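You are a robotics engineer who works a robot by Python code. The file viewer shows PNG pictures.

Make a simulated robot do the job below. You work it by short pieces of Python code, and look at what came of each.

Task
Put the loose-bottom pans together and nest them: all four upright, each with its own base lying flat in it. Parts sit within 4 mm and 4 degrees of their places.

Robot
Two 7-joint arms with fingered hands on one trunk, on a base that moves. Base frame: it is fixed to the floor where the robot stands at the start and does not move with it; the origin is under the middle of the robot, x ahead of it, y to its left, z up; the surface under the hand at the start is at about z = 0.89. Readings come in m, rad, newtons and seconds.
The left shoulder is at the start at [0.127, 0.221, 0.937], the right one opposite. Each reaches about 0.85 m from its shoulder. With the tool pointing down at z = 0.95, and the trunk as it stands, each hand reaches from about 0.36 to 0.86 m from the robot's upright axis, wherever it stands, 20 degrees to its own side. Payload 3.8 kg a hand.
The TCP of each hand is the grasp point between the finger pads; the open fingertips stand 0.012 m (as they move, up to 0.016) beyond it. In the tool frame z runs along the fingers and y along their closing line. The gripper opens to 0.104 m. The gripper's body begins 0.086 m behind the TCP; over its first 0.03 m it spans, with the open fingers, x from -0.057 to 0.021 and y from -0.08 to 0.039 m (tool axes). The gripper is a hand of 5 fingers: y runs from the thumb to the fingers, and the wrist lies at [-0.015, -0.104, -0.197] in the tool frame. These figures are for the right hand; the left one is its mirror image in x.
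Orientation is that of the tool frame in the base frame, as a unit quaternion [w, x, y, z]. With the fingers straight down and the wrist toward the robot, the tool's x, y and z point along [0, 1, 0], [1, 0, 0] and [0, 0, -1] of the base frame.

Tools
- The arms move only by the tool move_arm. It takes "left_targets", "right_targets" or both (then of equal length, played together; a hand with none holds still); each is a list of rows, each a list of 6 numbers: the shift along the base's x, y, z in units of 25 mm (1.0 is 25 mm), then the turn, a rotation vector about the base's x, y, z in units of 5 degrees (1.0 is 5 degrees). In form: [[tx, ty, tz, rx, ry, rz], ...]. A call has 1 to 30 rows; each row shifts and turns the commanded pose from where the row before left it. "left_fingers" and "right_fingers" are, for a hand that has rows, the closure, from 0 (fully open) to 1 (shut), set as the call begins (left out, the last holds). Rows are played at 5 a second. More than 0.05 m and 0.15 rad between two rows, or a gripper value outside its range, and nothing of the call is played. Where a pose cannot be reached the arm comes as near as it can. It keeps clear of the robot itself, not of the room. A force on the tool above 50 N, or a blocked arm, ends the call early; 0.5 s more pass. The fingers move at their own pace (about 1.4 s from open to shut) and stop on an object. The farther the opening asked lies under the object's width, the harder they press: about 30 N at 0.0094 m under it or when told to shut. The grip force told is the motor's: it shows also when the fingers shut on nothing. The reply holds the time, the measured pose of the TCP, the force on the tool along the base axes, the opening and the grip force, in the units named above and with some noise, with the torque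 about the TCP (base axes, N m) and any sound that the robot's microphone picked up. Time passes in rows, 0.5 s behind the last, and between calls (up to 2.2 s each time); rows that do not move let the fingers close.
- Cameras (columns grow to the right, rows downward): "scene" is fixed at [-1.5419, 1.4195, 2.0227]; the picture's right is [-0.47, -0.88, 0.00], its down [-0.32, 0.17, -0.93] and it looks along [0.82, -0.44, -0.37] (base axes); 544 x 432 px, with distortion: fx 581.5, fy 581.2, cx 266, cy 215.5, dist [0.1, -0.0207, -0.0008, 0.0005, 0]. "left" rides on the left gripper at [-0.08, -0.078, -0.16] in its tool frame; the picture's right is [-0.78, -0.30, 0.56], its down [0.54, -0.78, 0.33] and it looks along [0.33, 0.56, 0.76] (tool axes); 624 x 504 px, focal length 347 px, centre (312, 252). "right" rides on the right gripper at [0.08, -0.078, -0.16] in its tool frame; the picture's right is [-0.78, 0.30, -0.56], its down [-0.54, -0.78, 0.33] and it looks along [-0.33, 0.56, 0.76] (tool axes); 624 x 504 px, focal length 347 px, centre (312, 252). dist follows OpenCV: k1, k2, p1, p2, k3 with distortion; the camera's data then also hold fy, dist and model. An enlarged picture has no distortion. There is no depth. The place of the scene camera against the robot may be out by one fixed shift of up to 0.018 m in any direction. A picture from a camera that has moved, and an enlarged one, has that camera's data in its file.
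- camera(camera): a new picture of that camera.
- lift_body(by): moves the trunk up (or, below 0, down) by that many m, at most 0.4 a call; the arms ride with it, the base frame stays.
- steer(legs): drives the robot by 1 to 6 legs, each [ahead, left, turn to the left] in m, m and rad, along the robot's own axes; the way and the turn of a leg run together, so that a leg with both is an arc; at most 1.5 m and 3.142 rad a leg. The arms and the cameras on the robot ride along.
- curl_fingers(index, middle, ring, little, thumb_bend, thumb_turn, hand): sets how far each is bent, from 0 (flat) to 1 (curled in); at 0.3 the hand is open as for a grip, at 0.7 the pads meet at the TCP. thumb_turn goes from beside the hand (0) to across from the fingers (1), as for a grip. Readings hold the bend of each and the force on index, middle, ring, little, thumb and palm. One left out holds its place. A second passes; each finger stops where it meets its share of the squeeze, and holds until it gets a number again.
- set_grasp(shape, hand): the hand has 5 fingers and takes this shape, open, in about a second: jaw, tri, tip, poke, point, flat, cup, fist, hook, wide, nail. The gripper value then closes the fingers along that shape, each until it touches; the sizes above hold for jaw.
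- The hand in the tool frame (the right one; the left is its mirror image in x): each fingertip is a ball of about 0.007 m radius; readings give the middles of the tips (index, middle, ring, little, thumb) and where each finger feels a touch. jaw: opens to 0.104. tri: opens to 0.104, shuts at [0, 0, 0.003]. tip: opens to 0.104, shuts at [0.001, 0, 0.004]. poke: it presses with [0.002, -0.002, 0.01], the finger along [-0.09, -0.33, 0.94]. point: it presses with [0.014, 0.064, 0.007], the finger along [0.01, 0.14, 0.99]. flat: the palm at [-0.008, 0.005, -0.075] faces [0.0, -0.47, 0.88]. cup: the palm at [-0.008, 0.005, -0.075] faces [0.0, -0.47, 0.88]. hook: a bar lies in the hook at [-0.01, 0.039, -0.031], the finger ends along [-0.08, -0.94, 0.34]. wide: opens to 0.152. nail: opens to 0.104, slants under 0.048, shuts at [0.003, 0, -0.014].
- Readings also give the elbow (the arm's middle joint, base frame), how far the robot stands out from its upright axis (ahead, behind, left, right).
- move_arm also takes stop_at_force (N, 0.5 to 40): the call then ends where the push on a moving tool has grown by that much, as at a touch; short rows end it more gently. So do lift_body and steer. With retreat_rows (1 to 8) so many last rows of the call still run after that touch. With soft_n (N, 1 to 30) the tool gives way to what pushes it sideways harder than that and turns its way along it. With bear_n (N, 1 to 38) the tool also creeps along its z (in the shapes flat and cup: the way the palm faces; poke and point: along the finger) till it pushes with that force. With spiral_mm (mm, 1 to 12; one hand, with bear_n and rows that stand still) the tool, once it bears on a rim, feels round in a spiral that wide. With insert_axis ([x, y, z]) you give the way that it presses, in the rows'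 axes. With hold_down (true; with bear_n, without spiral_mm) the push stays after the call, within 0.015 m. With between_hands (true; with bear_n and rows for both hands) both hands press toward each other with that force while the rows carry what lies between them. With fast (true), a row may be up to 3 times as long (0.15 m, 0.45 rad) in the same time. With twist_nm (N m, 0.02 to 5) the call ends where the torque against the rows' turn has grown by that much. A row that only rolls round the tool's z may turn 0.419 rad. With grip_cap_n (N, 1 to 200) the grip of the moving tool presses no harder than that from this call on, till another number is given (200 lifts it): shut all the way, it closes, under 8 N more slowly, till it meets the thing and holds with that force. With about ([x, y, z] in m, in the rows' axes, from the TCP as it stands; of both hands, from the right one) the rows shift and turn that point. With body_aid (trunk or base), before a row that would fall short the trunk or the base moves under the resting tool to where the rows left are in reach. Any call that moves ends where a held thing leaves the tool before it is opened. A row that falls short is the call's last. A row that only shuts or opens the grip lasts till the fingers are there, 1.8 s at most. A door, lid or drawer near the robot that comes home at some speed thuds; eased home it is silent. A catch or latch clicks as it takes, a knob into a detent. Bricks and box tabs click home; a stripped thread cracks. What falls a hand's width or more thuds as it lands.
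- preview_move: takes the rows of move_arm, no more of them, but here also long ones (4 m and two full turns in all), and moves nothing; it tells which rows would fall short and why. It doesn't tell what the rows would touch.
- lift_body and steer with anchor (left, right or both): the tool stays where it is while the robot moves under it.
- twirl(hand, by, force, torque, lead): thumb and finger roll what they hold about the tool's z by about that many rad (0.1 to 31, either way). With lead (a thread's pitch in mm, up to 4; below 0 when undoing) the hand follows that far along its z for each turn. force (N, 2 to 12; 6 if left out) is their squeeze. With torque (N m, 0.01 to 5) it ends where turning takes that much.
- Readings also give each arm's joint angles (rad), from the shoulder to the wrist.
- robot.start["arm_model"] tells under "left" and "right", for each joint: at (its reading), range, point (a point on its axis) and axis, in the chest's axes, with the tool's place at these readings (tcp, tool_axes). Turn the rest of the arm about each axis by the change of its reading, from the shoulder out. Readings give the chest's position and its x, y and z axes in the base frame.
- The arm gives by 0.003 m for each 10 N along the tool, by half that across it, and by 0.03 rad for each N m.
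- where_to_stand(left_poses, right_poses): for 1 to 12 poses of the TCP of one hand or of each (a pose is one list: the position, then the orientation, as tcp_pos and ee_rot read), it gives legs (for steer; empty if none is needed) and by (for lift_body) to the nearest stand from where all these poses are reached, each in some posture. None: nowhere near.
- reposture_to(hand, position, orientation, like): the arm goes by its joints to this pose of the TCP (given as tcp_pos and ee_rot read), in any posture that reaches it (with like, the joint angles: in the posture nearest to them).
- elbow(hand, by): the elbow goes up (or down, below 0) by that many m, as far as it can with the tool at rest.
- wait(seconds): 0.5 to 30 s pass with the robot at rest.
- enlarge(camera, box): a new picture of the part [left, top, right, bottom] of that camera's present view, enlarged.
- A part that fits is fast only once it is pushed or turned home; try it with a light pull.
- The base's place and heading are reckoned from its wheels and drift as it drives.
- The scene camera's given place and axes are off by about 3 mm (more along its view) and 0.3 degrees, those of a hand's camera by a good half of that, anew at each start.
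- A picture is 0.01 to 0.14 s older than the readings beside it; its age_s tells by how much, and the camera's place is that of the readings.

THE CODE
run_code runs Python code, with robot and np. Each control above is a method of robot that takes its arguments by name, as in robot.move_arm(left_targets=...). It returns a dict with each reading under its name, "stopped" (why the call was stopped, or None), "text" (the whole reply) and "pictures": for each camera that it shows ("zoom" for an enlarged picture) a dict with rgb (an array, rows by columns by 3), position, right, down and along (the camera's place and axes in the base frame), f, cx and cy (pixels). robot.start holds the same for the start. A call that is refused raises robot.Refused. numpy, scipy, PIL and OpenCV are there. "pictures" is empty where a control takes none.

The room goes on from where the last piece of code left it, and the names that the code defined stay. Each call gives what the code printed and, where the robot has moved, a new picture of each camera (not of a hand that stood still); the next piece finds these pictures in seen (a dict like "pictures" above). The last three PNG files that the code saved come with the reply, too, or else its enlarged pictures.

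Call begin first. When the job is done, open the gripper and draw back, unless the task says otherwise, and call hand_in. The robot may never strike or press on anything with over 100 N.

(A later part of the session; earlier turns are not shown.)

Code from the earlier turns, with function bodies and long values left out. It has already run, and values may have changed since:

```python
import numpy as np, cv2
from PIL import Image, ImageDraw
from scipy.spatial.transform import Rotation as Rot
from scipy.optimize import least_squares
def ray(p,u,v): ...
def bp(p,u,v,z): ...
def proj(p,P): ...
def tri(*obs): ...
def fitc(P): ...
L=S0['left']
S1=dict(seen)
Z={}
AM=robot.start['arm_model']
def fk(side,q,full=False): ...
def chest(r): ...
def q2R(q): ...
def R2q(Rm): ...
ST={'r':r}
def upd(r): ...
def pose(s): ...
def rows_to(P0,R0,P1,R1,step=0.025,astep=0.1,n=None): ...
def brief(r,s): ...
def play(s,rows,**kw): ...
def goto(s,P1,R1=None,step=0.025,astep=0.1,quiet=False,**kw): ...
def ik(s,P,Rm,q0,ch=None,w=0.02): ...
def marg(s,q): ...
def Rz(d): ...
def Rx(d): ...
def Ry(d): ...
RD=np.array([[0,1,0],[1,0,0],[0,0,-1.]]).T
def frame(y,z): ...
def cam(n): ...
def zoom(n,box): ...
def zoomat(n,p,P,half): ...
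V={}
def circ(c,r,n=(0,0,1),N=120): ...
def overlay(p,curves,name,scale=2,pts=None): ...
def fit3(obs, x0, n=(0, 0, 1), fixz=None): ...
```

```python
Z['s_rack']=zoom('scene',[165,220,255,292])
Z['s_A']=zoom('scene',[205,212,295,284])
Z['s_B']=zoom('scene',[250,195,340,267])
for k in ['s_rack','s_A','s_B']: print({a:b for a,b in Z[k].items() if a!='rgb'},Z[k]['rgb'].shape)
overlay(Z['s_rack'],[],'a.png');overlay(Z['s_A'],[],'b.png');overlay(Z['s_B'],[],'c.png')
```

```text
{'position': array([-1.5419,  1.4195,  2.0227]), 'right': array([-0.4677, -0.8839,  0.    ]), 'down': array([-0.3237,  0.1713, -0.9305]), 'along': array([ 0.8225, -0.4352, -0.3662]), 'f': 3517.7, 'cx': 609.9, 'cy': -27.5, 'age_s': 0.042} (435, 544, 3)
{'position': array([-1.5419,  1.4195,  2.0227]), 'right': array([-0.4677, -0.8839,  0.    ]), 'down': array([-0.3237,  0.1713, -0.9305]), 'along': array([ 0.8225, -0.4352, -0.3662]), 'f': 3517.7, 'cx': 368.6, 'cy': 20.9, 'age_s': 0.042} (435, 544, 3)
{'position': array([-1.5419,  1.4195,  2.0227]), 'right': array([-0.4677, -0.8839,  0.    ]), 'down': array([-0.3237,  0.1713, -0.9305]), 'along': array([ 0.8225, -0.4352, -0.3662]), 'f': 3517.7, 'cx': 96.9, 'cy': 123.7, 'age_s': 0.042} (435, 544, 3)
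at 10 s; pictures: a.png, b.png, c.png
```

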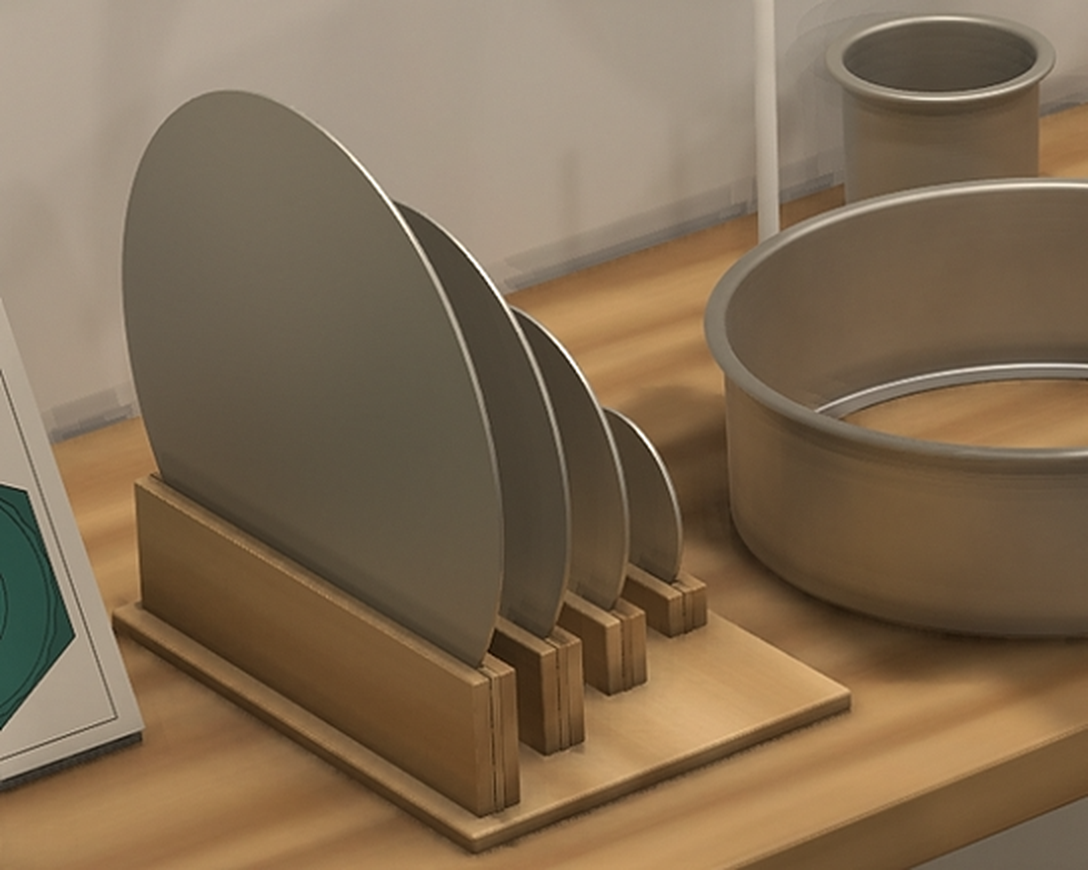

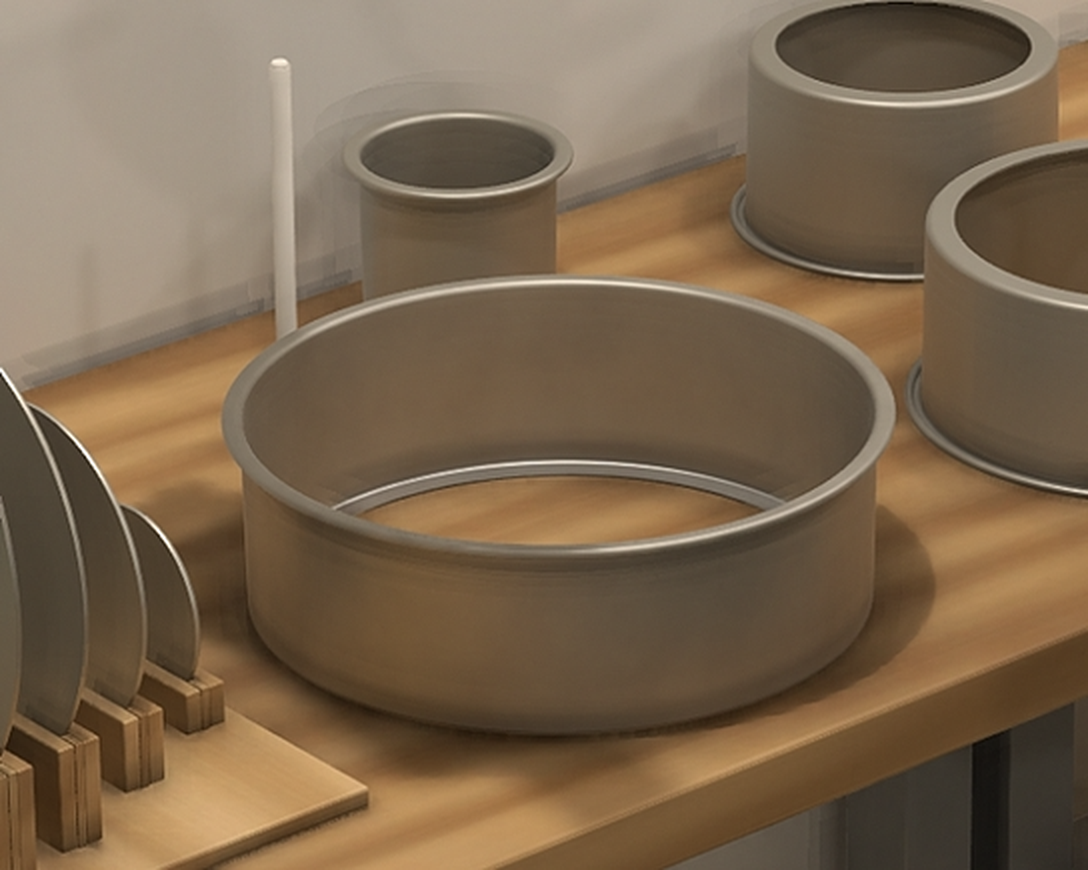

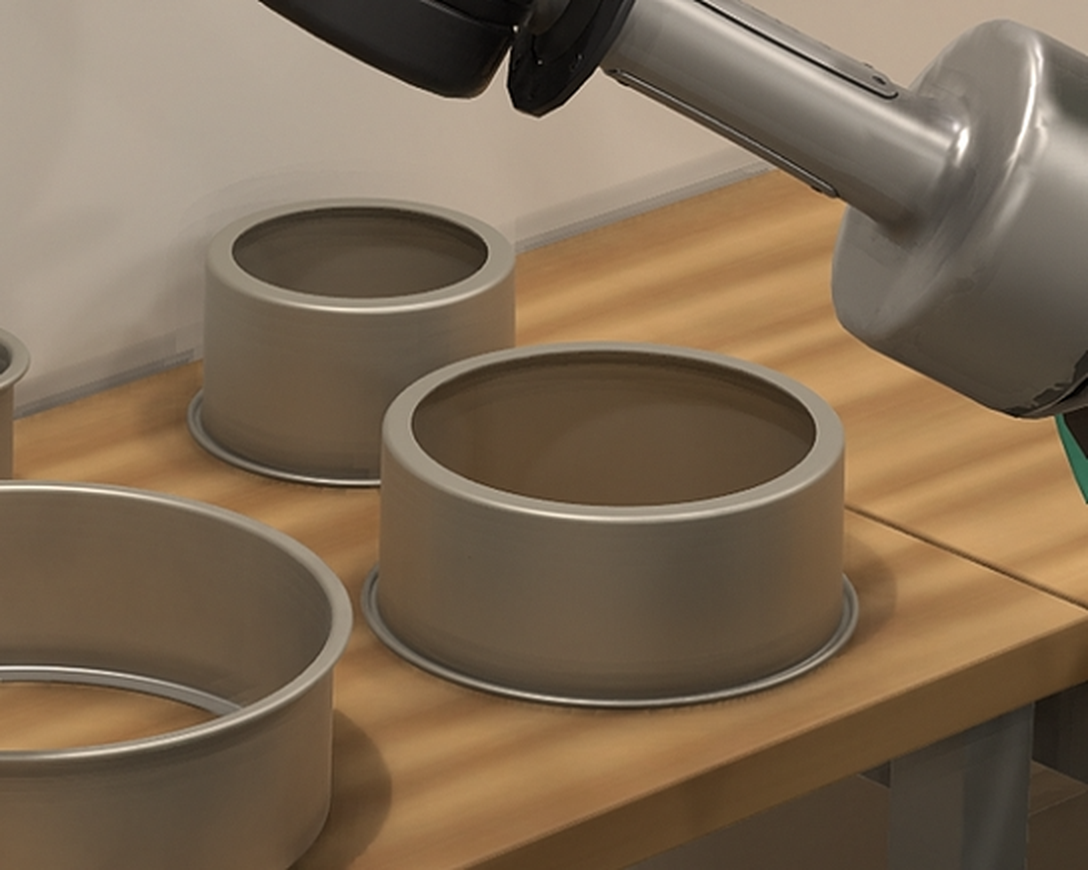

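```python
def h2(uv): return [((u+0.5)/2-0.5,(v+0.5)/2-0.5) for u,v in uv]
def shifted(p,s):
    q=dict(p);q['position']=np.array(p['position'])+s;return q
def cres(p,cv3,uv):
    cv=proj(p,cv3);N=len(cv);e=[]
    for q in uv:
        q=np.array(q,float)
        d=np.hypot(*(cv-q).T);i=d.argmin();t=cv[(i+1)%N]-cv[i-1];t/=np.linalg.norm(t)
        dist=np.linalg.norm(cv3[i]-p['position'])
        e.append(((q-cv[i])@[t[1],-t[0]])/p['f']*dist*1000)
    return e
dobs={
'A':[('s_rack',h2([(225,90),(160,130),(123,270),(140,410),(300,118),(400,215),(470,380),(502,560),(491,640)])),('r2',[(10,158),(70,248),(170,345),(260,430),(335,498)]),('r1',[(14,192),(25,183),(20,225),(70,315),(150,402),(250,490),(90,212)])],
'B':[('s_rack',h2([(400,203),(460,243),(520,330),(559,450),(570,550),(559,620)])),('r2',[(135,148),(200,195),(290,278),(370,355),(408,405)]),('l1',[(139,178),(158,156),(165,250),(220,325),(280,385),(335,407),(200,167)]),('r1',[(140,175),(170,228),(240,302),(320,385),(368,422)])],
'C':[('s_rack',h2([(515,307),(560,342),(604,415),(627,520),(621,590)])),('r2',[(246,148),(256,143),(300,168),(370,228),(425,285),(441,313)]),('l1',[(247,160),(257,150),(275,220),(330,285),(375,317)]),('A1',[(74,375),(88,360),(90,425),(130,490)])],
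'D':[('s_rack',h2([(610,409),(650,443),(677,500),(682,550)])),('r2',[(350,148),(358,142),(400,165),(445,203),(467,233)]),('l1',[(348,152),(365,185),(400,222),(425,238)]),('A1',[(171,363),(190,400),(225,443),(252,462)])]}
pobs=[(np.array([0.4348,0.513,0.8965]),'s_rack',h2([(850,690)])[0]),(np.array([0.7249,0.4101,1.0452]),'s_A',h2([(280,61)])[0])]
def f(x):
    s=x[:3];yaw=x[3];e=[]
    for i,k in enumerate('ABCD'):
        c=x[4+5*i:7+5*i];rr=x[7+5*i];tl=x[8+5*i]
        n=[-np.sin(yaw),np.cos(yaw),tl]
        for v,uv in dobs[k]:
            p=shifted(Z[v],s) if v.startswith('s_') else Z[v]
            e+=cres(p,circ(c,rr,n,720),uv)
        e.append(tl*30)
    for P,v,uv in pobs:
        p=shifted(Z[v],s);e+=list((proj(p,P)[0]-uv)*0.75)
    e+=list(s*100)
    return np.array(e)
x0=np.r_[0,0,0,0.22,0.51,0.655,1.01,0.113,0,0.52,0.62,0.985,0.087,0,0.53,0.585,0.96,0.062,0,0.535,0.56,0.935,0.037,0]
o=least_squares(f,x0,x_scale=0.01,loss='soft_l1')
print(o.x[:3],np.degrees(o.x[3]));print(o.x[4:].reshape(4,5));print(np.round(o.fun,1))
SS=o.x[:3].copy();DISC={k:o.x[4+5*i:9+5*i].copy() for i,k in enumerate('ABCD')};RYAW=o.x[3]
cv=[circ(DISC[k][:3],DISC[k][3],[-np.sin(RYAW),np.cos(RYAW),DISC[k][4]]) for k in 'ABCD']
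overlay(shifted(Z['s_rack'],SS),cv,'a.png');overlay(Z['r2'],cv,'b.png');overlay(Z['l1'],cv,'c.png')
```

```text
[ 0.003  -0.0063  0.0015] 12.88191918062673
[[ 0.5099  0.6785  1.0059  0.1129 -0.0193]
 [ 0.5192  0.6343  0.9818  0.0872  0.011 ]
 [ 0.529   0.5935  0.957   0.0613  0.0288]
 [ 0.5396  0.5534  0.9303  0.0361 -0.0043]]
[-0.9  0.3 -0.2 -0.8  0.4 -1.5  0.9 -0.1  0.1  0.1  2.2 -0.2 -1.3 -1.4 -0.7 -0.7 -0.2  1.9  0.3 -0.1  0.4 -0.6  0.3 -0.4 -0.3  0.8  0.3 -0.1 -0.1
 -0.3 -0.4 -1.7 -0.   0.4 -0.5 -0.3 -0.7  1.  -0.6  1.2 -0.9  2.1  0.5  1.4  0.7  0.3 -0.1 -0.2 -0.3  0.2 -0.4 -0.2 -0.5 -0.1  0.6 -0.1  0.5  0.5
 -0.2  0.7  0.9 -0.1 -0.9 -0.  -1.  -0.6  0.9 -0.3 -0.6 -0.8 -0.4 -0.6  0.2  0.6  0.4  0.5  0.1  1.3  0.9 -0.3 -1.3 -1.  -0.5 -0.2 -0.1  0.5 -0.8
  0.8 -0.7  0.3 -0.6  0.1]
at 10 s; pictures: a.png, b.png, c.png
```

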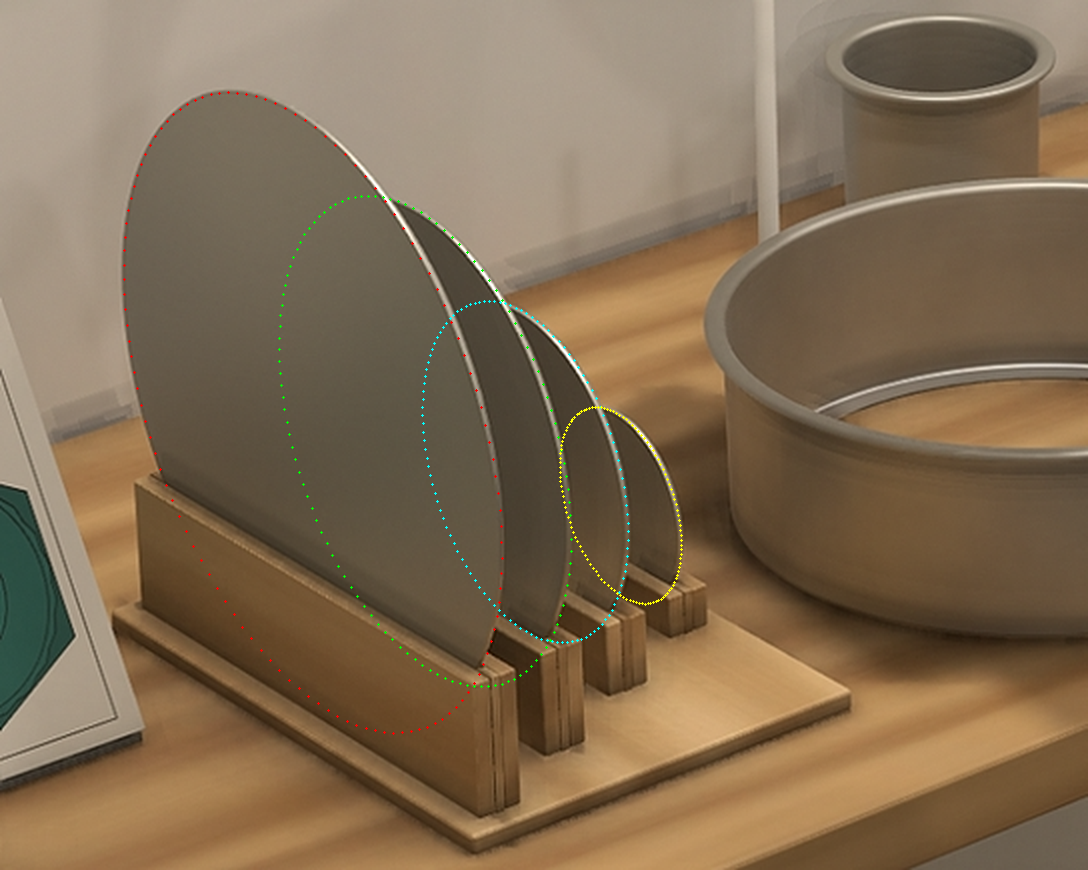

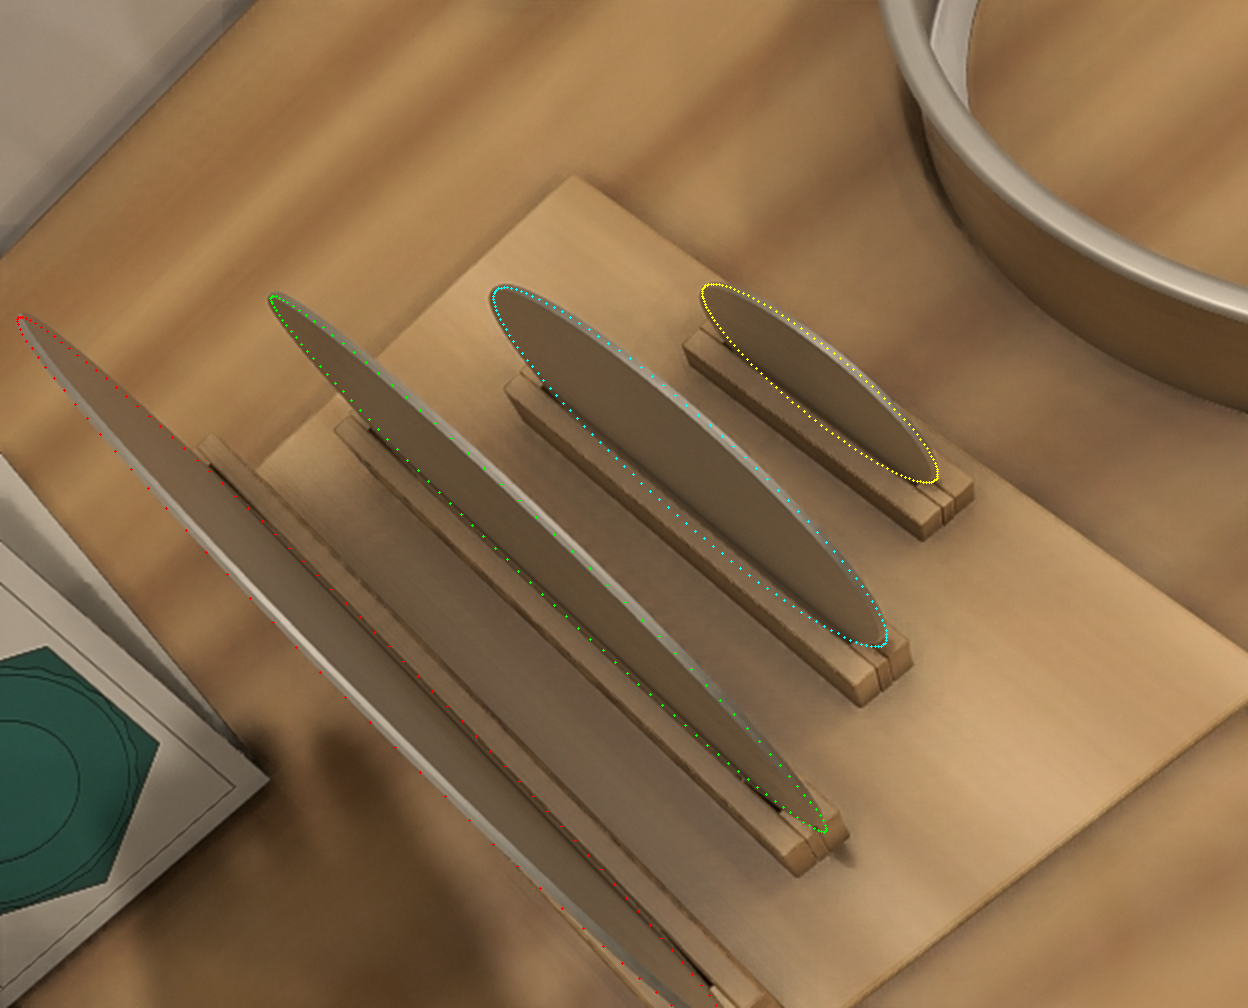

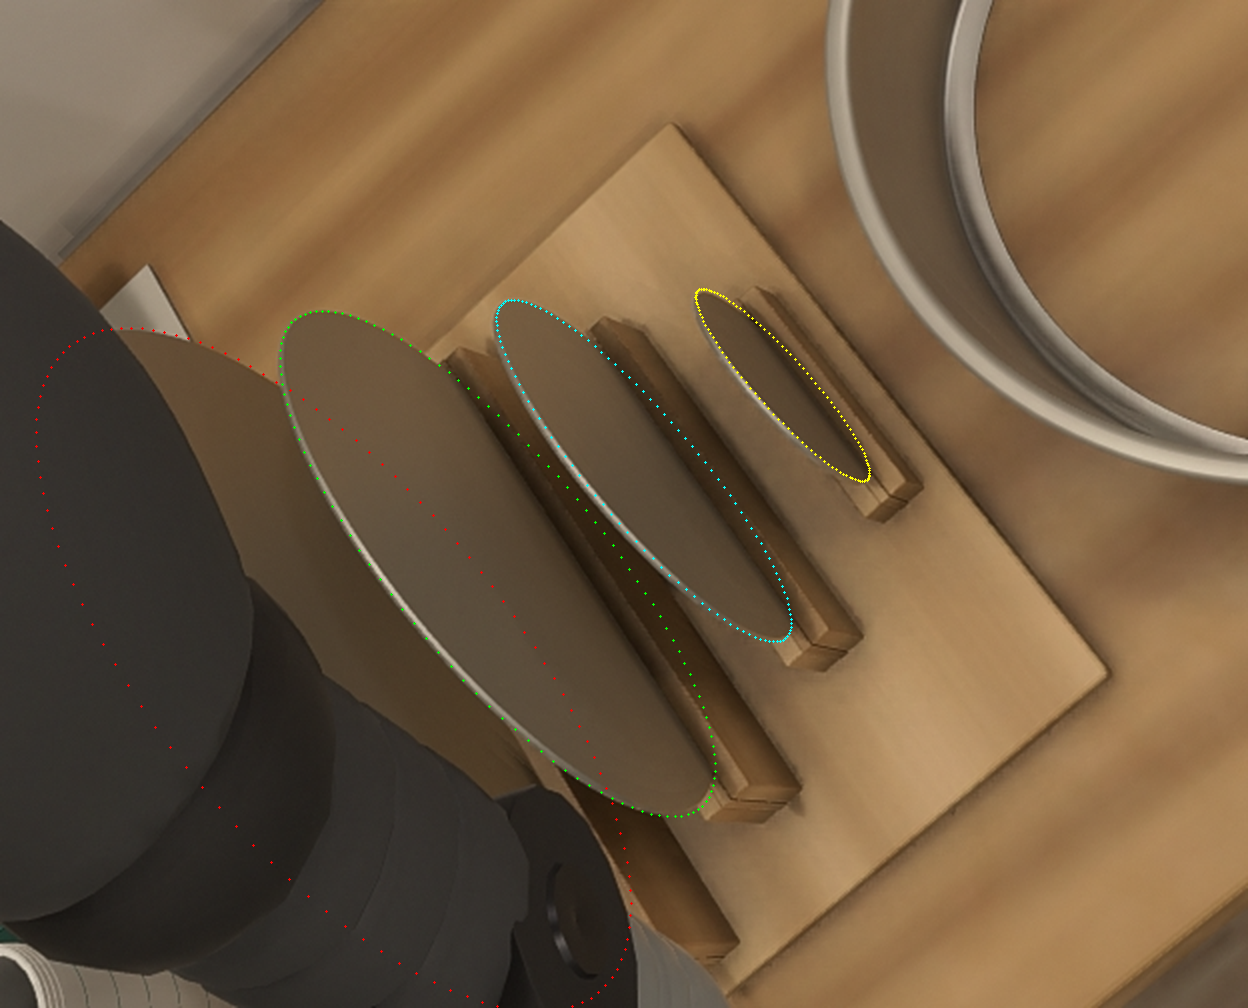

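```python
import time
sc=shifted(S1['scene'],SS)
z=zoom('scene',[290,215,470,432]);overlay(z,[],'a.png',scale=2)
rng=np.random.default_rng(0)
def ikall(s,P,Rm,ch=None,n=12):
    rg=np.array(AM[s]['range']);out=[]
    for i in range(n):
        q0=rng.uniform(rg[:,0]*0.7,rg[:,1]*0.7)
        q,e,a=ik(s,P,Rm,q0,ch,w=0.003)
        if e<0.002 and a<0.02: out.append(q)
    return out
def best(s,P,Rm,ch=None,n=8):
    o=ikall(s,P,Rm,ch,n)
    if not o: return None
    return max(o,key=lambda q:marg(s,q))
def dirv(el,az=0): return np.array([np.cos(np.radians(el))*np.cos(np.radians(az)),np.cos(np.radians(el))*np.sin(np.radians(az)),-np.sin(np.radians(el))])
UP=np.array([0,0,1.])
poses={'pickA':('left',[0.585,0.548,1.07],frame([0,1,0],dirv(45))),
'pickD':('left',[0.64,0.419,0.955],frame([0,1,0],dirv(65))),
'insA':('left',[0.53,0.248,0.985],frame(UP,dirv(28))),
'insA-30':('left',[0.54,0.295,0.985],frame(UP,dirv(28,-30))),
'Btop':('right',[0.515,-0.038,0.94],RD),'Ctop':('right',[0.798,-0.088,0.94],RD),'Dtop':('right',[0.834,0.124,0.94],RD)}
t0=time.time()
for bv,bu in [(0.05,0.15),(0.12,0.15)]:
    ch=(np.array([bv-0.0115,bu,1.229]),Ry(3.8))
    for k,(s,P,Rm) in poses.items():
        q=best(s,P,Rm,ch,6);print(bv,bu,k,None if q is None else (np.round(q,2),round(marg(s,q),2)))
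print(time.time()-t0)
```

```text
0.05 0.15 pickA (array([ 0.49, -0.19,  0.32,  2.08, -0.66, -1.44,  1.2 ]), np.float64(0.21))
0.05 0.15 pickD (array([ 1.4 ,  0.73, -1.54,  1.58, -2.46,  1.72, -0.57]), np.float64(0.29))
0.05 0.15 insA (array([ 0.39,  0.78, -1.11,  2.15,  2.01,  1.17, -1.48]), np.float64(0.37))
0.05 0.15 insA-30 (array([-0.07,  0.91, -0.4 ,  2.06,  1.14,  0.27, -0.41]), np.float64(0.45))
0.05 0.15 Btop (array([ 0.43,  0.76, -0.5 ,  2.16,  0.46, -1.49,  0.74]), np.float64(0.35))
0.05 0.15 Ctop (array([ 1.46,  0.16, -1.25,  0.22,  1.2 , -0.81,  0.07]), np.float64(0.18))
0.05 0.15 Dtop None
0.12 0.15 pickA (array([-0.29,  1.74,  0.22,  2.34,  0.61, -1.5 ,  2.82]), np.float64(0.17))
0.12 0.15 pickD (array([ 1.73,  0.84, -1.97,  1.89, -2.25,  1.67, -0.29]), np.float64(0.33))
0.12 0.15 insA (array([-0.62, -0.07, -0.35,  2.3 ,  0.98,  0.22, -1.28]), np.float64(0.21))
0.12 0.15 insA-30 (array([-0.48,  0.61, -0.05,  2.25, -0.2 ,  0.18,  0.69]), np.float64(0.26))
0.12 0.15 Btop (array([-0.02,  0.05, -0.08,  2.41, -0.02, -1.69,  0.09]), np.float64(0.1))
0.12 0.15 Ctop (array([ 1.29,  0.64, -1.25,  1.14,  0.95, -0.99,  0.56]), np.float64(1.02))
0.12 0.15 Dtop (array([ 1.54, -0.04, -1.78,  0.5 , -1.85,  0.86, -2.41]), np.float64(0.36))
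29.673991918563843
at 10 s; pictures: a.png
```

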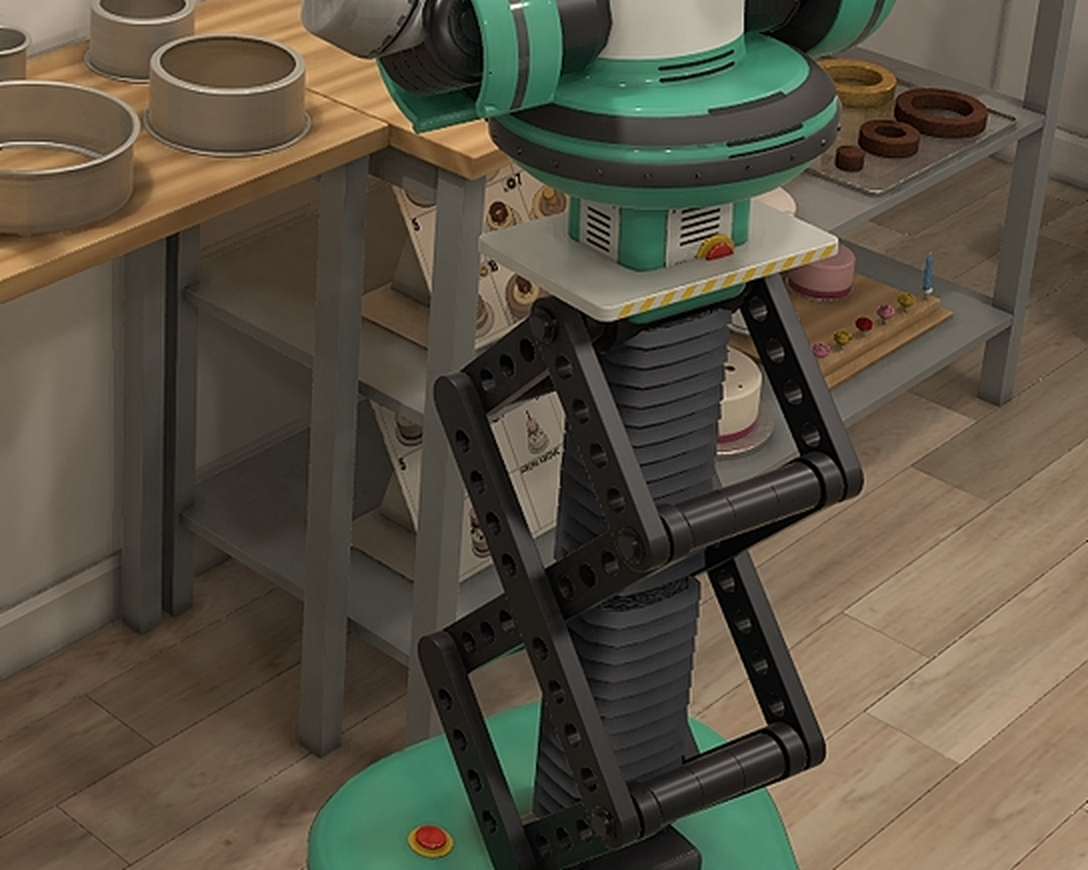

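```python
print(bp(shifted(z,SS),473/2,160/2,0.89))
_M={s:dict(ax=np.array([np.array(a)/np.linalg.norm(a) for a in AM[s]['axis']]),pt=np.array(AM[s]['point']),at=np.array(AM[s]['at']),tcp=np.array(AM[s]['tcp']),T=np.array(AM[s]['tool_axes']).T,rg=np.array(AM[s]['range'])) for s in AM}
for s in _M:
    _M[s]['K']=np.array([[[0,-a[2],a[1]],[a[2],0,-a[0]],[-a[1],a[0],0]] for a in _M[s]['ax']]);_M[s]['K2']=_M[s]['K']@_M[s]['K']
I3=np.eye(3)
def fk(side,q,full=False):
    m=_M[side];d=np.array(q)-m['at'];Rs=I3+np.sin(d)[:,None,None]*m['K']+(1-np.cos(d))[:,None,None]*m['K2']
    Rm=I3;t=np.zeros(3);pts=np.empty((7,3));axs=np.empty((7,3))
    for i in range(7):
        p=m['pt'][i];pts[i]=Rm@p+t;axs[i]=Rm@m['ax'][i];Rm=Rm@Rs[i];t=pts[i]-Rm@p
    P=Rm@m['tcp']+t;T=Rm@m['T']
    return (P,T,pts,axs) if full else (P,T)
def rvec(E):
    w=np.array([E[2,1]-E[1,2],E[0,2]-E[2,0],E[1,0]-E[0,1]])/2;s=np.linalg.norm(w);c=(np.trace(E)-1)/2
    return w if s<1e-9 else w/s*np.arctan2(s,c)
def ik(s,P,Rm,q0,ch=None,w=0.0,it=60,center=0.0):
    c,C=ch if ch is not None else chest(ST['r'])
    Pl=C.T@(np.array(P)-c);Rl=C.T@Rm;rg=_M[s]['rg'];lo=rg[:,0]+0.03;hi=rg[:,1]-0.03;mid=rg.mean(1);hw=(rg[:,1]-rg[:,0])/2
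    q=np.clip(q0,lo,hi)
    for k in range(it):
        p,T,pts,axs=fk(s,q,True);e=np.r_[Pl-p,0.3*rvec(Rl@T.T)]
        if np.linalg.norm(e)<2e-4 and (center==0 or k>it-10):break
        J=np.vstack([np.cross(axs,p-pts).T,0.3*axs.T])
        for _ in range(2):
            Ji=J.T@np.linalg.inv(J@J.T+(1e-4+0.1*(e@e))*np.eye(6));dq=Ji@e
            if center and k<it-10:
                g=-((q-mid)/hw)**5/hw;dq+=center*(np.eye(7)-Ji@J)@g
            bad=((q<=lo)&(dq<0))|((q>=hi)&(dq>0))
            if not bad.any():break
            J=J*(~bad)
        m=np.abs(dq).max()
        q=np.clip(q+dq*min(1,0.4/max(m,1e-9)),lo,hi)
    p,T=fk(s,q);return q,np.linalg.norm(Pl-p),np.linalg.norm(rvec(Rl@T.T))
def elbow_of(s,q,ch=None):
    c,C=ch if ch is not None else chest(ST['r']);return c+C@fk(s,q,True)[2][3]
def sols(s,P,Rm,ch=None,n=25):
    rg=_M[s]['rg'];out=[]
    for i in range(n):
        q,e,a=ik(s,P,Rm,rng.uniform(rg[:,0]*0.7,rg[:,1]*0.7),ch,center=0.5,it=70)
        if e<0.002 and a<0.02 and all(np.abs(q-o).max()>0.5 for o in out): out.append(q)
    return sorted(out,key=lambda q:-marg(s,q))
t0=time.time()
ch=(np.array([0.09-0.0115,0.15,1.229]),Ry(3.8))
for k,(s,P,Rm) in poses.items():
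    print(k)
    for q in sols(s,P,Rm,ch): print('  ',np.round(q,2),round(marg(s,q),2),elbow_of(s,q,ch))
print(time.time()-t0)
```

```text
[ 0.3778 -0.091   0.89  ]
pickA
   [-0.34  2.1   0.17  2.23 -2.37  1.29 -0.11] 0.28 [0.2047 0.6212 1.3532]
   [ 0.32  0.12  0.2   2.23 -0.44 -1.64  1.41] 0.28 [0.218  0.4105 0.9535]
   [ 0.78  1.39 -0.76  2.23  0.46 -1.63  2.57] 0.28 [0.1824 0.6543 1.185 ]
   [ 0.35 -0.05  0.26  2.23  2.6   1.57 -1.86] 0.26 [0.2285 0.3653 0.9547]
   [ 0.28  0.97 -0.12  2.23  0.16 -1.75  2.18] 0.25 [0.1825 0.6091 1.0675]
   [ 1.09  1.43 -1.1   2.23 -2.64  1.6  -0.52] 0.22 [0.1836 0.6561 1.2028]
   [-0.3   2.54 -0.03  2.23  0.9  -0.99 -2.96] 0.03 [0.2312 0.5381 1.4397]
pickD
   [ 1.77  0.76 -2.02  1.77 -2.21  1.6  -0.33] 0.4 [0.3479 0.5526 1.2442]
   [ 0.45 -0.14 -0.06  1.77  2.35  1.71 -1.64] 0.26 [0.2543 0.3289 0.9701]
   [ 0.46 -0.04 -0.13  1.77 -0.7  -1.77  1.57] 0.23 [0.2576 0.3566 0.9688]
   [ 1.28  0.81 -1.42  1.77  0.61 -1.82  2.59] 0.19 [0.3281 0.5626 1.1537]
insA
   [ 0.03  0.69 -0.87  2.24  1.83  1.03 -1.57] 0.27 [0.1295 0.5403 0.9871]
   [-0.15  0.54 -0.68  2.24 -1.4  -0.84  1.52] 0.27 [0.0842 0.5049 0.9676]
   [-0.52 -0.16 -0.3   2.24  1.02  0.13 -1.34] 0.24 [-0.018   0.3149  0.9726]
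   [-0.55 -0.24 -0.28  2.24  0.45  0.08 -0.81] 0.16 [-0.021   0.293   0.9801]
   [-0.56 -0.29 -0.26  2.24 -0.19  0.08 -0.2 ] 0.11 [-0.022   0.2791  0.9855]
insA-30
   [-0.36  0.54 -0.07  2.18 -0.69  0.19  1.17] 0.34 [0.0405 0.5194 0.9855]
   [-0.32  0.77 -0.19  2.18  0.64  0.18 -0.04] 0.34 [0.0637 0.5709 1.0186]
   [-0.18  1.05 -0.42  2.18  1.31  0.41 -0.55] 0.34 [0.1061 0.6188 1.0697]
   [ 0.32  1.28 -1.01  2.18  1.55  0.68 -0.63] 0.33 [0.1599 0.6441 1.1275]
   [-0.36  0.22  0.06  2.18  1.8  -0.44 -1.49] 0.33 [0.0268 0.4376 0.9557]
   [ 0.15  1.25 -0.82  2.18 -1.63 -0.62  2.52] 0.33 [0.1479 0.6409 1.1151]
   [-0.34  0.73 -0.16  2.18 -2.74 -0.16 -2.97] 0.04 [0.0581 0.5612 1.0112]
Btop
   [ 0.36  0.89 -0.52  2.31  0.49 -1.48  0.86] 0.2 [ 0.1993 -0.2888  1.0471]
   [-0.83  2.24  0.52  2.31 -2.39  0.87 -1.43] 0.2 [ 0.285  -0.2903  1.3278]
   [ 0.94  1.17 -1.15  2.31  0.64 -1.29  1.17] 0.2 [ 0.2323 -0.3296  1.147 ]
   [-0.84  2.23  0.53  2.31  0.75 -0.88  1.71] 0.2 [ 0.2843 -0.292   1.3251]
   [ 1.32  1.2  -1.55  2.31 -2.46  1.2  -1.86] 0.2 [ 0.2444 -0.333   1.1862]
Ctop
   [ 1.36  0.52 -1.29  0.91  1.03 -0.93  0.46] 0.87 [ 0.3773 -0.1916  1.1601]
   [ 1.07  0.31 -0.51  0.91  0.48 -1.14  0.2 ] 0.71 [ 0.3699 -0.1464  1.0958]
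   [ 1.55  0.53 -1.71  0.91 -1.83  0.79 -2.61] 0.39 [ 0.3831 -0.1941  1.1986]
   [ 1.73 -0.36  2.13  0.91  1.59  0.67  2.43] 0.04 [0.4004 0.0082 1.2379]
   [ 1.24 -0.37  1.04  0.91  2.38  1.05  2.64] 0.03 [0.3841 0.0097 1.1328]
   [ 1.71 -0.37  2.08  0.91 -1.51 -0.69 -0.71] 0.03 [0.3998 0.0108 1.2328]
Dtop
4.171145439147949
at 10 s; pictures: none, as the robot has not moved
```

```python
for s,P,Rm in [('right',[0.42,-0.15,1.2],RD),('left',[0.42,0.40,1.25],frame([0,1,0],dirv(45)))]:
    print(s,ST['r'][s+'_joint angles'])
    for q in sols(s,P,Rm): print('  ',np.round(q,2),round(marg(s,q),2),elbow_of(s,q))
```

```text
right [2.574, -0.202, -1.253, 0.206, -1.819, 1.775, -2.737]
   [-0.39  2.23  0.95  2.19 -1.47  1.22 -1.97] 0.33 [ 0.1308 -0.4376  1.3962]
   [ 2.15  1.02 -1.55  2.19 -1.68  1.54 -1.97] 0.33 [ 0.1828 -0.4548  1.3148]
   [-0.41  2.22  0.97  2.19  1.66 -1.23  1.17] 0.33 [ 0.1331 -0.4389  1.3931]
   [ 2.08  1.02 -1.47  2.19  1.44 -1.57  1.16] 0.33 [ 0.1882 -0.4544  1.3057]
left [-0.445, 2.189, 0.515, 1.101, 2.159, -1.089, -0.129]
   [ 0.5   2.11 -0.03  2.35 -1.88  1.45 -0.58] 0.16 [-0.0079  0.4721  1.3731]
   [ 0.51  2.01 -0.    2.35  1.21 -1.54  2.54] 0.16 [0.0022 0.4852 1.3506]
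   [ 0.09  1.62  0.53  2.35 -2.15  1.85 -0.77] 0.15 [0.0533 0.5115 1.2571]
   [-0.05  1.61  0.67  2.35  0.98 -1.86  2.37] 0.14 [0.055  0.5116 1.2542]
   [ 1.74  1.54 -1.11  2.35 -2.19  1.9  -0.8 ] 0.11 [0.0622 0.5118 1.2429]
   [ 1.27  1.53 -0.63  2.35  0.94 -1.92  2.33] 0.09 [0.0656 0.5116 1.2375]
   [ 0.98 -0.2   0.33  2.35 -0.91 -1.94  0.67] 0.07 [0.2744 0.1734 1.0732]
   [ 0.98 -0.19  0.33  2.35  2.23  1.94 -2.47] 0.07 [0.2745 0.1736 1.0731]
at 10 s; pictures: none, as the robot has not moved
```

```python
def track(s,q,wps,ch=None,n=8,verbose=True):
    c,C=ch if ch is not None else chest(ST['r'])
    p,T=fk(s,q);P0=c+C@p;R0=C@T;worst=9
    for P1,R1 in wps:
        rv=Rot.from_matrix(R1@R0.T).as_rotvec();em=0;mm=9;jump=0
        for i in range(1,n+1):
            q2,e,a=ik(s,P0+(np.array(P1)-P0)*i/n,Rot.from_rotvec(rv*i/n).as_matrix()@R0,q,ch,center=0.1,it=22)
            jump=max(jump,np.abs(q2-q).max());q=q2;em=max(em,e+a*0.1);mm=min(mm,marg(s,q))
        if verbose:print('   ',np.round(q,2),'marg',round(mm,2),'err',round(em,4),'jump',round(jump,2),'elb',elbow_of(s,q,ch))
        worst=min(worst,mm-em*100)
        P0=np.array(P1);R0=R1
    return q,worst
NR=np.array([-np.sin(RYAW),np.cos(RYAW),0]);AZ=np.degrees(RYAW)
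zA=dirv(50,AZ);RgA=frame(NR,zA);cA=DISC['A'][:3];PgA=cA-zA*(0.1125-0.02)
RING={'A':np.array([0.5525,0.3805]),'B':np.array([0.592,0.096]),'C':np.array([0.797,0.092]),'D':np.array([0.785,0.307])}
azI=0
Ri=frame(UP,dirv(30,azI));Pi=np.r_[RING['A']-0.072*dirv(0,azI)[:2],0.995]
pre=PgA-zA*0.08
print(PgA,pre,Pi)
for q in sols('left',pre,RgA):
    print(np.round(q,2),elbow_of('left',q))
    track('left',q,[(PgA,RgA),(PgA+[0,0,0.13],RgA),(Pi+[-0.03,0,0.2],Ri),(Pi,Ri),(Pi-[0.06,0,0],Ri)])
```

```text
[0.4519 0.6653 1.0768] [0.4018 0.6538 1.1381] [0.4805 0.3805 0.995 ]
[ 1.24  1.93 -1.13  1.93 -2.27  1.24 -0.93] [-0.0382  0.5035  1.2674]
    [ 1.03  1.75 -1.07  1.76 -2.38  1.14 -0.81] marg 0.48 err 0.0 jump 0.03 elb [0.0138 0.5125 1.2537]
    [ 1.01  1.71 -0.67  1.68 -2.26  1.4  -1.12] marg 0.5 err 0.0 jump 0.06 elb [0.0247 0.5125 1.2572]
    [ 2.42  2.26 -2.22  2.46 -2.81  0.38 -2.28] marg 0.03 err 0.0028 jump 1.05 elb [-0.0765  0.4618  1.0957]
    [ 2.39  2.54 -2.54  2.26 -2.83 -0.   -2.62] marg 0.03 err 0.0751 jump 0.12 elb [-0.1232  0.4009  1.0509]
    [ 2.29  2.54 -2.54  2.25 -2.83 -0.12 -2.62] marg 0.03 err 0.0695 jump 0.02 elb [-0.1391  0.4009  1.0661]
[ 1.29  1.92 -1.16  1.93  0.86 -1.25  2.21] [-0.0381  0.5042  1.2629]
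    [ 1.24  1.74 -1.25  1.76  0.74 -1.17  2.3 ] marg 0.6 err 0.0 jump 0.02 elb [0.0127 0.5133 1.2429]
    [ 1.37  1.67 -0.98  1.68  0.83 -1.44  1.99] marg 0.57 err 0.0 jump 0.04 elb [0.029  0.5137 1.243 ]
    [ 1.47  2.07 -1.53  2.46 -0.6  -0.46  2.14] marg 0.06 err 0.0 jump 0.22 elb [-0.0847  0.4907  1.2467]
    [ 1.2   1.63 -1.9   2.09 -1.24 -0.96  2.57] marg 0.08 err 0.0 jump 0.13 elb [0.0333 0.5139 1.2133]
    [ 0.87  1.77 -1.71  2.22 -1.33 -1.07  2.62] marg 0.29 err 0.0 jump 0.05 elb [0.0046 0.5127 1.2429]
[-0.25  1.08  0.84  1.93  0.47 -1.59  1.78] [0.0111 0.4889 1.1081]
    [-0.15  1.14  0.54  1.76  0.42 -1.41  1.92] marg 0.44 err 0.0 jump 0.04 elb [0.0302 0.4925 1.1154]
    [-0.01  1.41  0.57  1.68  0.66 -1.56  1.86] marg 0.44 err 0.0 jump 0.04 elb [0.0508 0.5115 1.193 ]
    [-0.64  0.84  0.87  2.46  0.44 -0.4   0.71] marg 0.06 err 0.0 jump 0.21 elb [-0.0715  0.4537  1.0783]
    [-0.45  0.52  0.35  2.09  0.15  0.03  0.47] marg 0.08 err 0.0 jump 0.1 elb [-0.071   0.3738  0.9963]
    [-0.69  0.45  0.46  2.22  0.14  0.12  0.49] marg 0.29 err 0.0 jump 0.03 elb [-0.1293  0.3596  1.0212]
[ 1.02  0.07  0.97  1.93  2.49  1.46 -2.58] [0.2745 0.2657 1.0725]
    [ 0.94  0.05  0.99  1.76  2.52  1.28 -2.43] marg 0.34 err 0.0 jump 0.02 elb [0.2608 0.2604 1.0512]
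    [ 1.25  0.14  0.87  1.68  2.32  1.45 -2.51] marg 0.36 err 0.0 jump 0.05 elb [0.3006 0.2839 1.1363]
    [-1.12  1.02  1.16  2.45  2.83  0.36 -1.49] marg 0.03 err 0.0955 jump 1.48 elb [-0.0877  0.4836  1.1666]
    [-0.4   0.4   0.38  2.09  1.81 -0.11 -1.27] marg 0.08 err 0.0 jump 0.23 elb [-0.0669  0.3451  0.978 ]
    [-0.5   0.12  0.55  2.22  1.8  -0.36 -1.37] marg 0.29 err 0.0 jump 0.04 elb [-0.1051  0.2702  0.9695]
[-0.55  1.18  1.02  1.93 -2.55  1.52 -1.24] [-0.0096  0.5004  1.1455]
    [-0.52  1.31  0.73  1.76 -2.58  1.32 -1.06] marg 0.28 err 0.0 jump 0.04 elb [0.0162 0.508  1.1673]
    [-0.35  1.46  0.85  1.68 -2.42  1.52 -1.24] marg 0.3 err 0.0 jump 0.03 elb [0.0425 0.5134 1.2097]
    [-0.47  0.73  0.79  2.46 -2.5   0.48 -2.73] marg 0.03 err 0.002 jump 0.96 elb [-0.0563  0.4315  1.0403]
    [-0.46  0.53  0.35  2.09 -2.76 -0.03 -2.9 ] marg 0.08 err 0.0 jump 0.07 elb [-0.0711  0.3757  0.9976]
    [-0.71  0.48  0.46  2.22 -2.72 -0.13 -2.91] marg 0.09 err 0.0 jump 0.03 elb [-0.1297  0.3678  1.0273]
[ 0.34  0.68  0.69  1.93  0.03 -1.71  1.31] [0.1085 0.4188 1.0249]
    [ 0.36  0.61  0.59  1.76 -0.05 -1.52  1.38] marg 0.32 err 0.0 jump 0.02 elb [0.1182 0.402  1.0134]
    [ 0.71  0.79  0.45  1.68 -0.03 -1.75  1.28] marg 0.25 err 0.0 jump 0.05 elb [0.168  0.4367 1.0847]
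    [-0.4   0.68  0.76  2.46  0.7  -0.52  0.3 ] marg 0.06 err 0.0 jump 0.21 elb [-0.0482  0.4201  1.0248]
    [-0.46  0.53  0.34  2.09  0.58  0.04  0.05] marg 0.08 err 0.0 jump 0.07 elb [-0.0712  0.3776  0.9989]
    [-0.72  0.5   0.45  2.22  0.56  0.14  0.1 ] marg 0.29 err 0.0 jump 0.03 elb [-0.1298  0.3727  1.0311]
[ 2.06 -0.18  1.74  1.93 -1.16 -0.68 -0.08] [0.2976 0.1978 1.3408]
    [ 1.89 -0.12  1.81  1.76 -1.06 -0.6   0.01] marg 0.23 err 0.0 jump 0.02 elb [0.3143 0.2128 1.2921]
    [ 1.98 -0.15  1.54  1.68 -1.42 -0.81  0.3 ] marg 0.25 err 0.0 jump 0.06 elb [0.3041 0.2062 1.3259]
    [ 2.47 -0.31  2.25  2.46 -0.38 -1.75 -2.34] marg 0.03 err 0.0 jump 0.61 elb [0.233  0.1523 1.4252]
    [ 1.84 -0.12  2.51  2.09  0.05 -1.95 -2.48] marg 0.06 err 0.0 jump 0.1 elb [0.3191 0.2028 1.263 ]
    [ 1.39 -0.37  2.17  2.22  0.63 -1.98 -1.92] marg 0.03 err 0.054 jump 0.14 elb [0.2967 0.1375 1.1408]
[ 2.75  0.14  2.23  1.93 -0.21 -0.07 -1.65] [0.1699 0.2852 1.475 ]
    [ 2.47  0.19  2.29  1.76 -0.28 -0.12 -1.39] marg 0.25 err 0.0 jump 0.04 elb [0.2337 0.2967 1.4216]
    [ 2.79  0.16  2.29  1.68 -0.34  0.2  -1.55] marg 0.17 err 0.0 jump 0.05 elb [0.1604 0.29   1.4789]
    [ 2.48 -0.31  2.25  2.46 -0.38 -1.75 -2.34] marg 0.06 err 0.0 jump 0.31 elb [0.2321 0.1535 1.4265]
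    [ 1.84 -0.12  2.51  2.09  0.05 -1.95 -2.48] marg 0.06 err 0.0 jump 0.1 elb [0.3191 0.203  1.2632]
    [ 1.39 -0.37  2.17  2.22  0.63 -1.98 -1.92] marg 0.03 err 0.054 jump 0.14 elb [0.2967 0.1375 1.1408]
at 10 s; pictures: none, as the robot has not moved
```

```python
def repost(s,P,Rm,like):
    q,e,a=ik(s,P,Rm,np.array(like),center=0.1,it=40)
    print('ik',np.round(q,2),round(e,4),round(a,3))
    r=upd(robot.reposture_to(hand=s,position=[float(x) for x in P],orientation=R2q(Rm),like=[float(x) for x in q]));brief(r,s);return r
r=repost('left',[0.42,0.63,1.28],RgA,[-0.25,1.08,0.84,1.93,0.47,-1.59,1.78])
r=repost('right',[0.48,-0.05,1.22],RD,[1.3,1.0,-1.2,1.9,1.0,-1.4,1.0])
r=upd(robot.set_grasp(shape='tri',hand='left'));print(r['left_bend'],r['left_fingertips'])
r=play('left',[[0]*6]*8,f=1.0);print(r['left_bend'],r['left_fingertips'],r['left_finger forces'],r['left_width'])
```

```text
ik [-0.09  1.49  0.81  1.77  0.75 -1.76  1.83] 0.0 0.0
left t 13.2 pos [0.4209, 0.6306, 1.2804] q [0.342, -0.106, 0.933, 0.038] F [-0.1, 1.1, 0.1] T [0.04, -0.01, -0.01] w 0.1037 gf 0.0 ff [0.1, 0.0, 0.1, 0.0, 0.0, 0.0] J [0.702, 1.932, -0.302, 1.773, 1.112, -1.449, 2.056] stopped None
ik [ 1.86  0.57 -1.26  1.83  1.25 -1.73  1.18] 0.0 0.0
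right t 18.8 pos [0.48, -0.0492, 1.2202] q [0.001, 0.708, 0.706, -0.001] F [0.0, -0.2, 0.4] T [0.0, 0.01, -0.02] w 0.104 gf 0.0 ff [0.1, 0.0, 0.0, 0.0, 0.0, 0.1] J [1.854, 0.562, -1.234, 1.827, 1.237, -1.751, 1.175] stopped None
[0.31, 0.3, 0.92, 0.93, 0.3, 0.97] [[-0.0092, 0.0575, 0.0024], [0.0092, 0.0595, 0.0041], [0.0251, -0.008, -0.05], [0.0369, -0.0092, -0.057], [0.0002, -0.0595, 0.0023]]
[0.71, 0.72, 1.0, 1.0, 0.74, 1.0] [[-0.0088, 0.0011, 0.003], [0.0084, 0.0, 0.0017], [0.025, -0.0047, -0.0652], [0.0373, -0.0068, -0.0699], [0.0, 0.0006, 0.0014]] [0.0, 0.0, 0.0, 0.0, 0.0, 0.0] 0.0
at 25 s; pictures: scene, right, left
```

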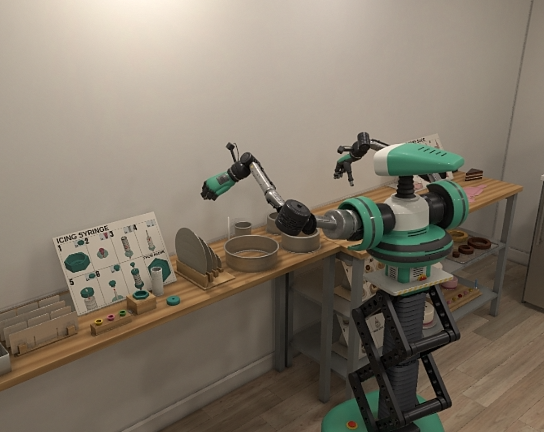

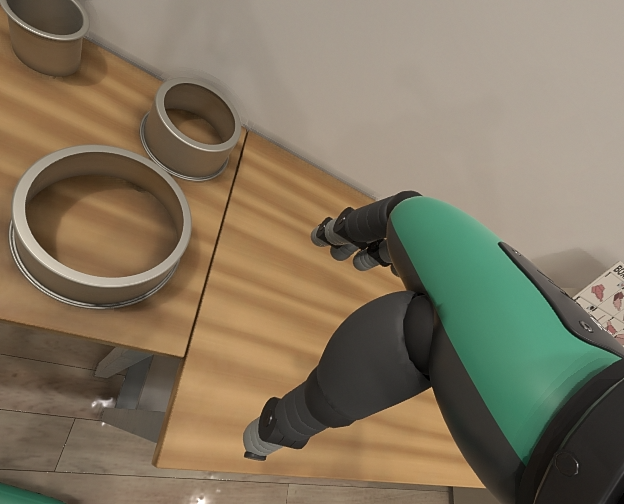

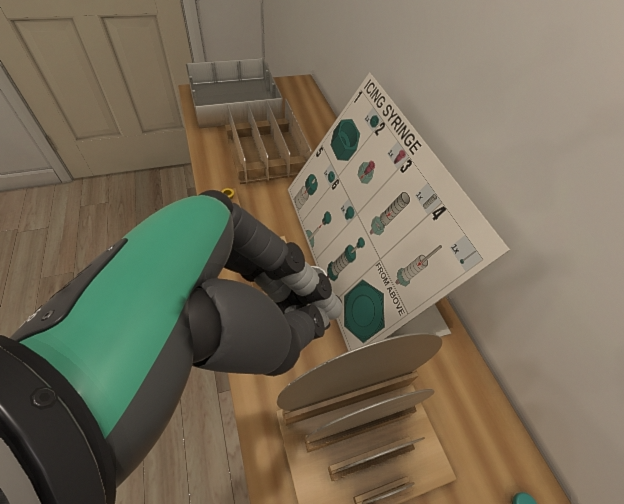

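```python
r=goto('left',PgA-zA*0.09,RgA,f=0.5)
r=goto('left',PgA-zA*0.04,RgA,step=0.015)
print(r['left_fingertips'])
def disc3(k): return circ(DISC[k][:3],DISC[k][3],[-np.sin(RYAW),np.cos(RYAW),DISC[k][4]])
def tips(s):
    P,Rm=pose(s);return P+np.array(ST['r'][s+'_fingertips'])@Rm.T
p=cam('left');overlay(p,[disc3(k) for k in 'ABCD']+[tips('left')],'a.png')
z=zoom('scene',[150,170,260,260]);overlay(shifted(z,SS),[disc3('A'),tips('left')],'b.png')
```

```text
left t 26.8 pos [0.3954, 0.6518, 1.1463] q [0.342, -0.105, 0.933, 0.039] F [-0.1, -0.1, 0.1] T [-0.03, -0.01, 0.03] w 0.052 gf 0.1 ff [0.0, 0.0, 0.1, 0.1, 0.0, 0.0] J [0.887, 2.065, -0.874, 1.955, 0.988, -1.112, 2.306] stopped None
   >> ["left joints allow a turn about the tool's z of: [6.283, -1.396]"]
   err mm [-0.1267 -0.5683  0.5656] deg [ 0.113  -0.249  -0.0199]
left t 28.2 pos [0.4291, 0.6604, 1.1065] q [0.34, -0.105, 0.934, 0.039] F [-0.5, -0.5, -0.9] T [-0.01, 0.0, 0.03] w 0.052 gf 0.1 ff [0.1, 0.1, 0.0, 0.0, 0.0, 0.1] J [0.826, 1.918, -0.874, 1.857, 0.88, -1.108, 2.349] stopped None
   >> ["left joints allow a turn about the tool's z of: [6.283, -1.571]"]
   err mm [ 2.2428  0.8665 -0.9322] deg [ 0.0844  0.0039 -0.0232]
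[[-0.0092, 0.0338, 0.0036], [0.0095, 0.0327, 0.004], [0.0251, -0.0063, -0.057], [0.0364, -0.0077, -0.062], [0.0003, -0.0341, 0.0038]]
at 28 s; pictures: scene, left, a.png, b.png
```

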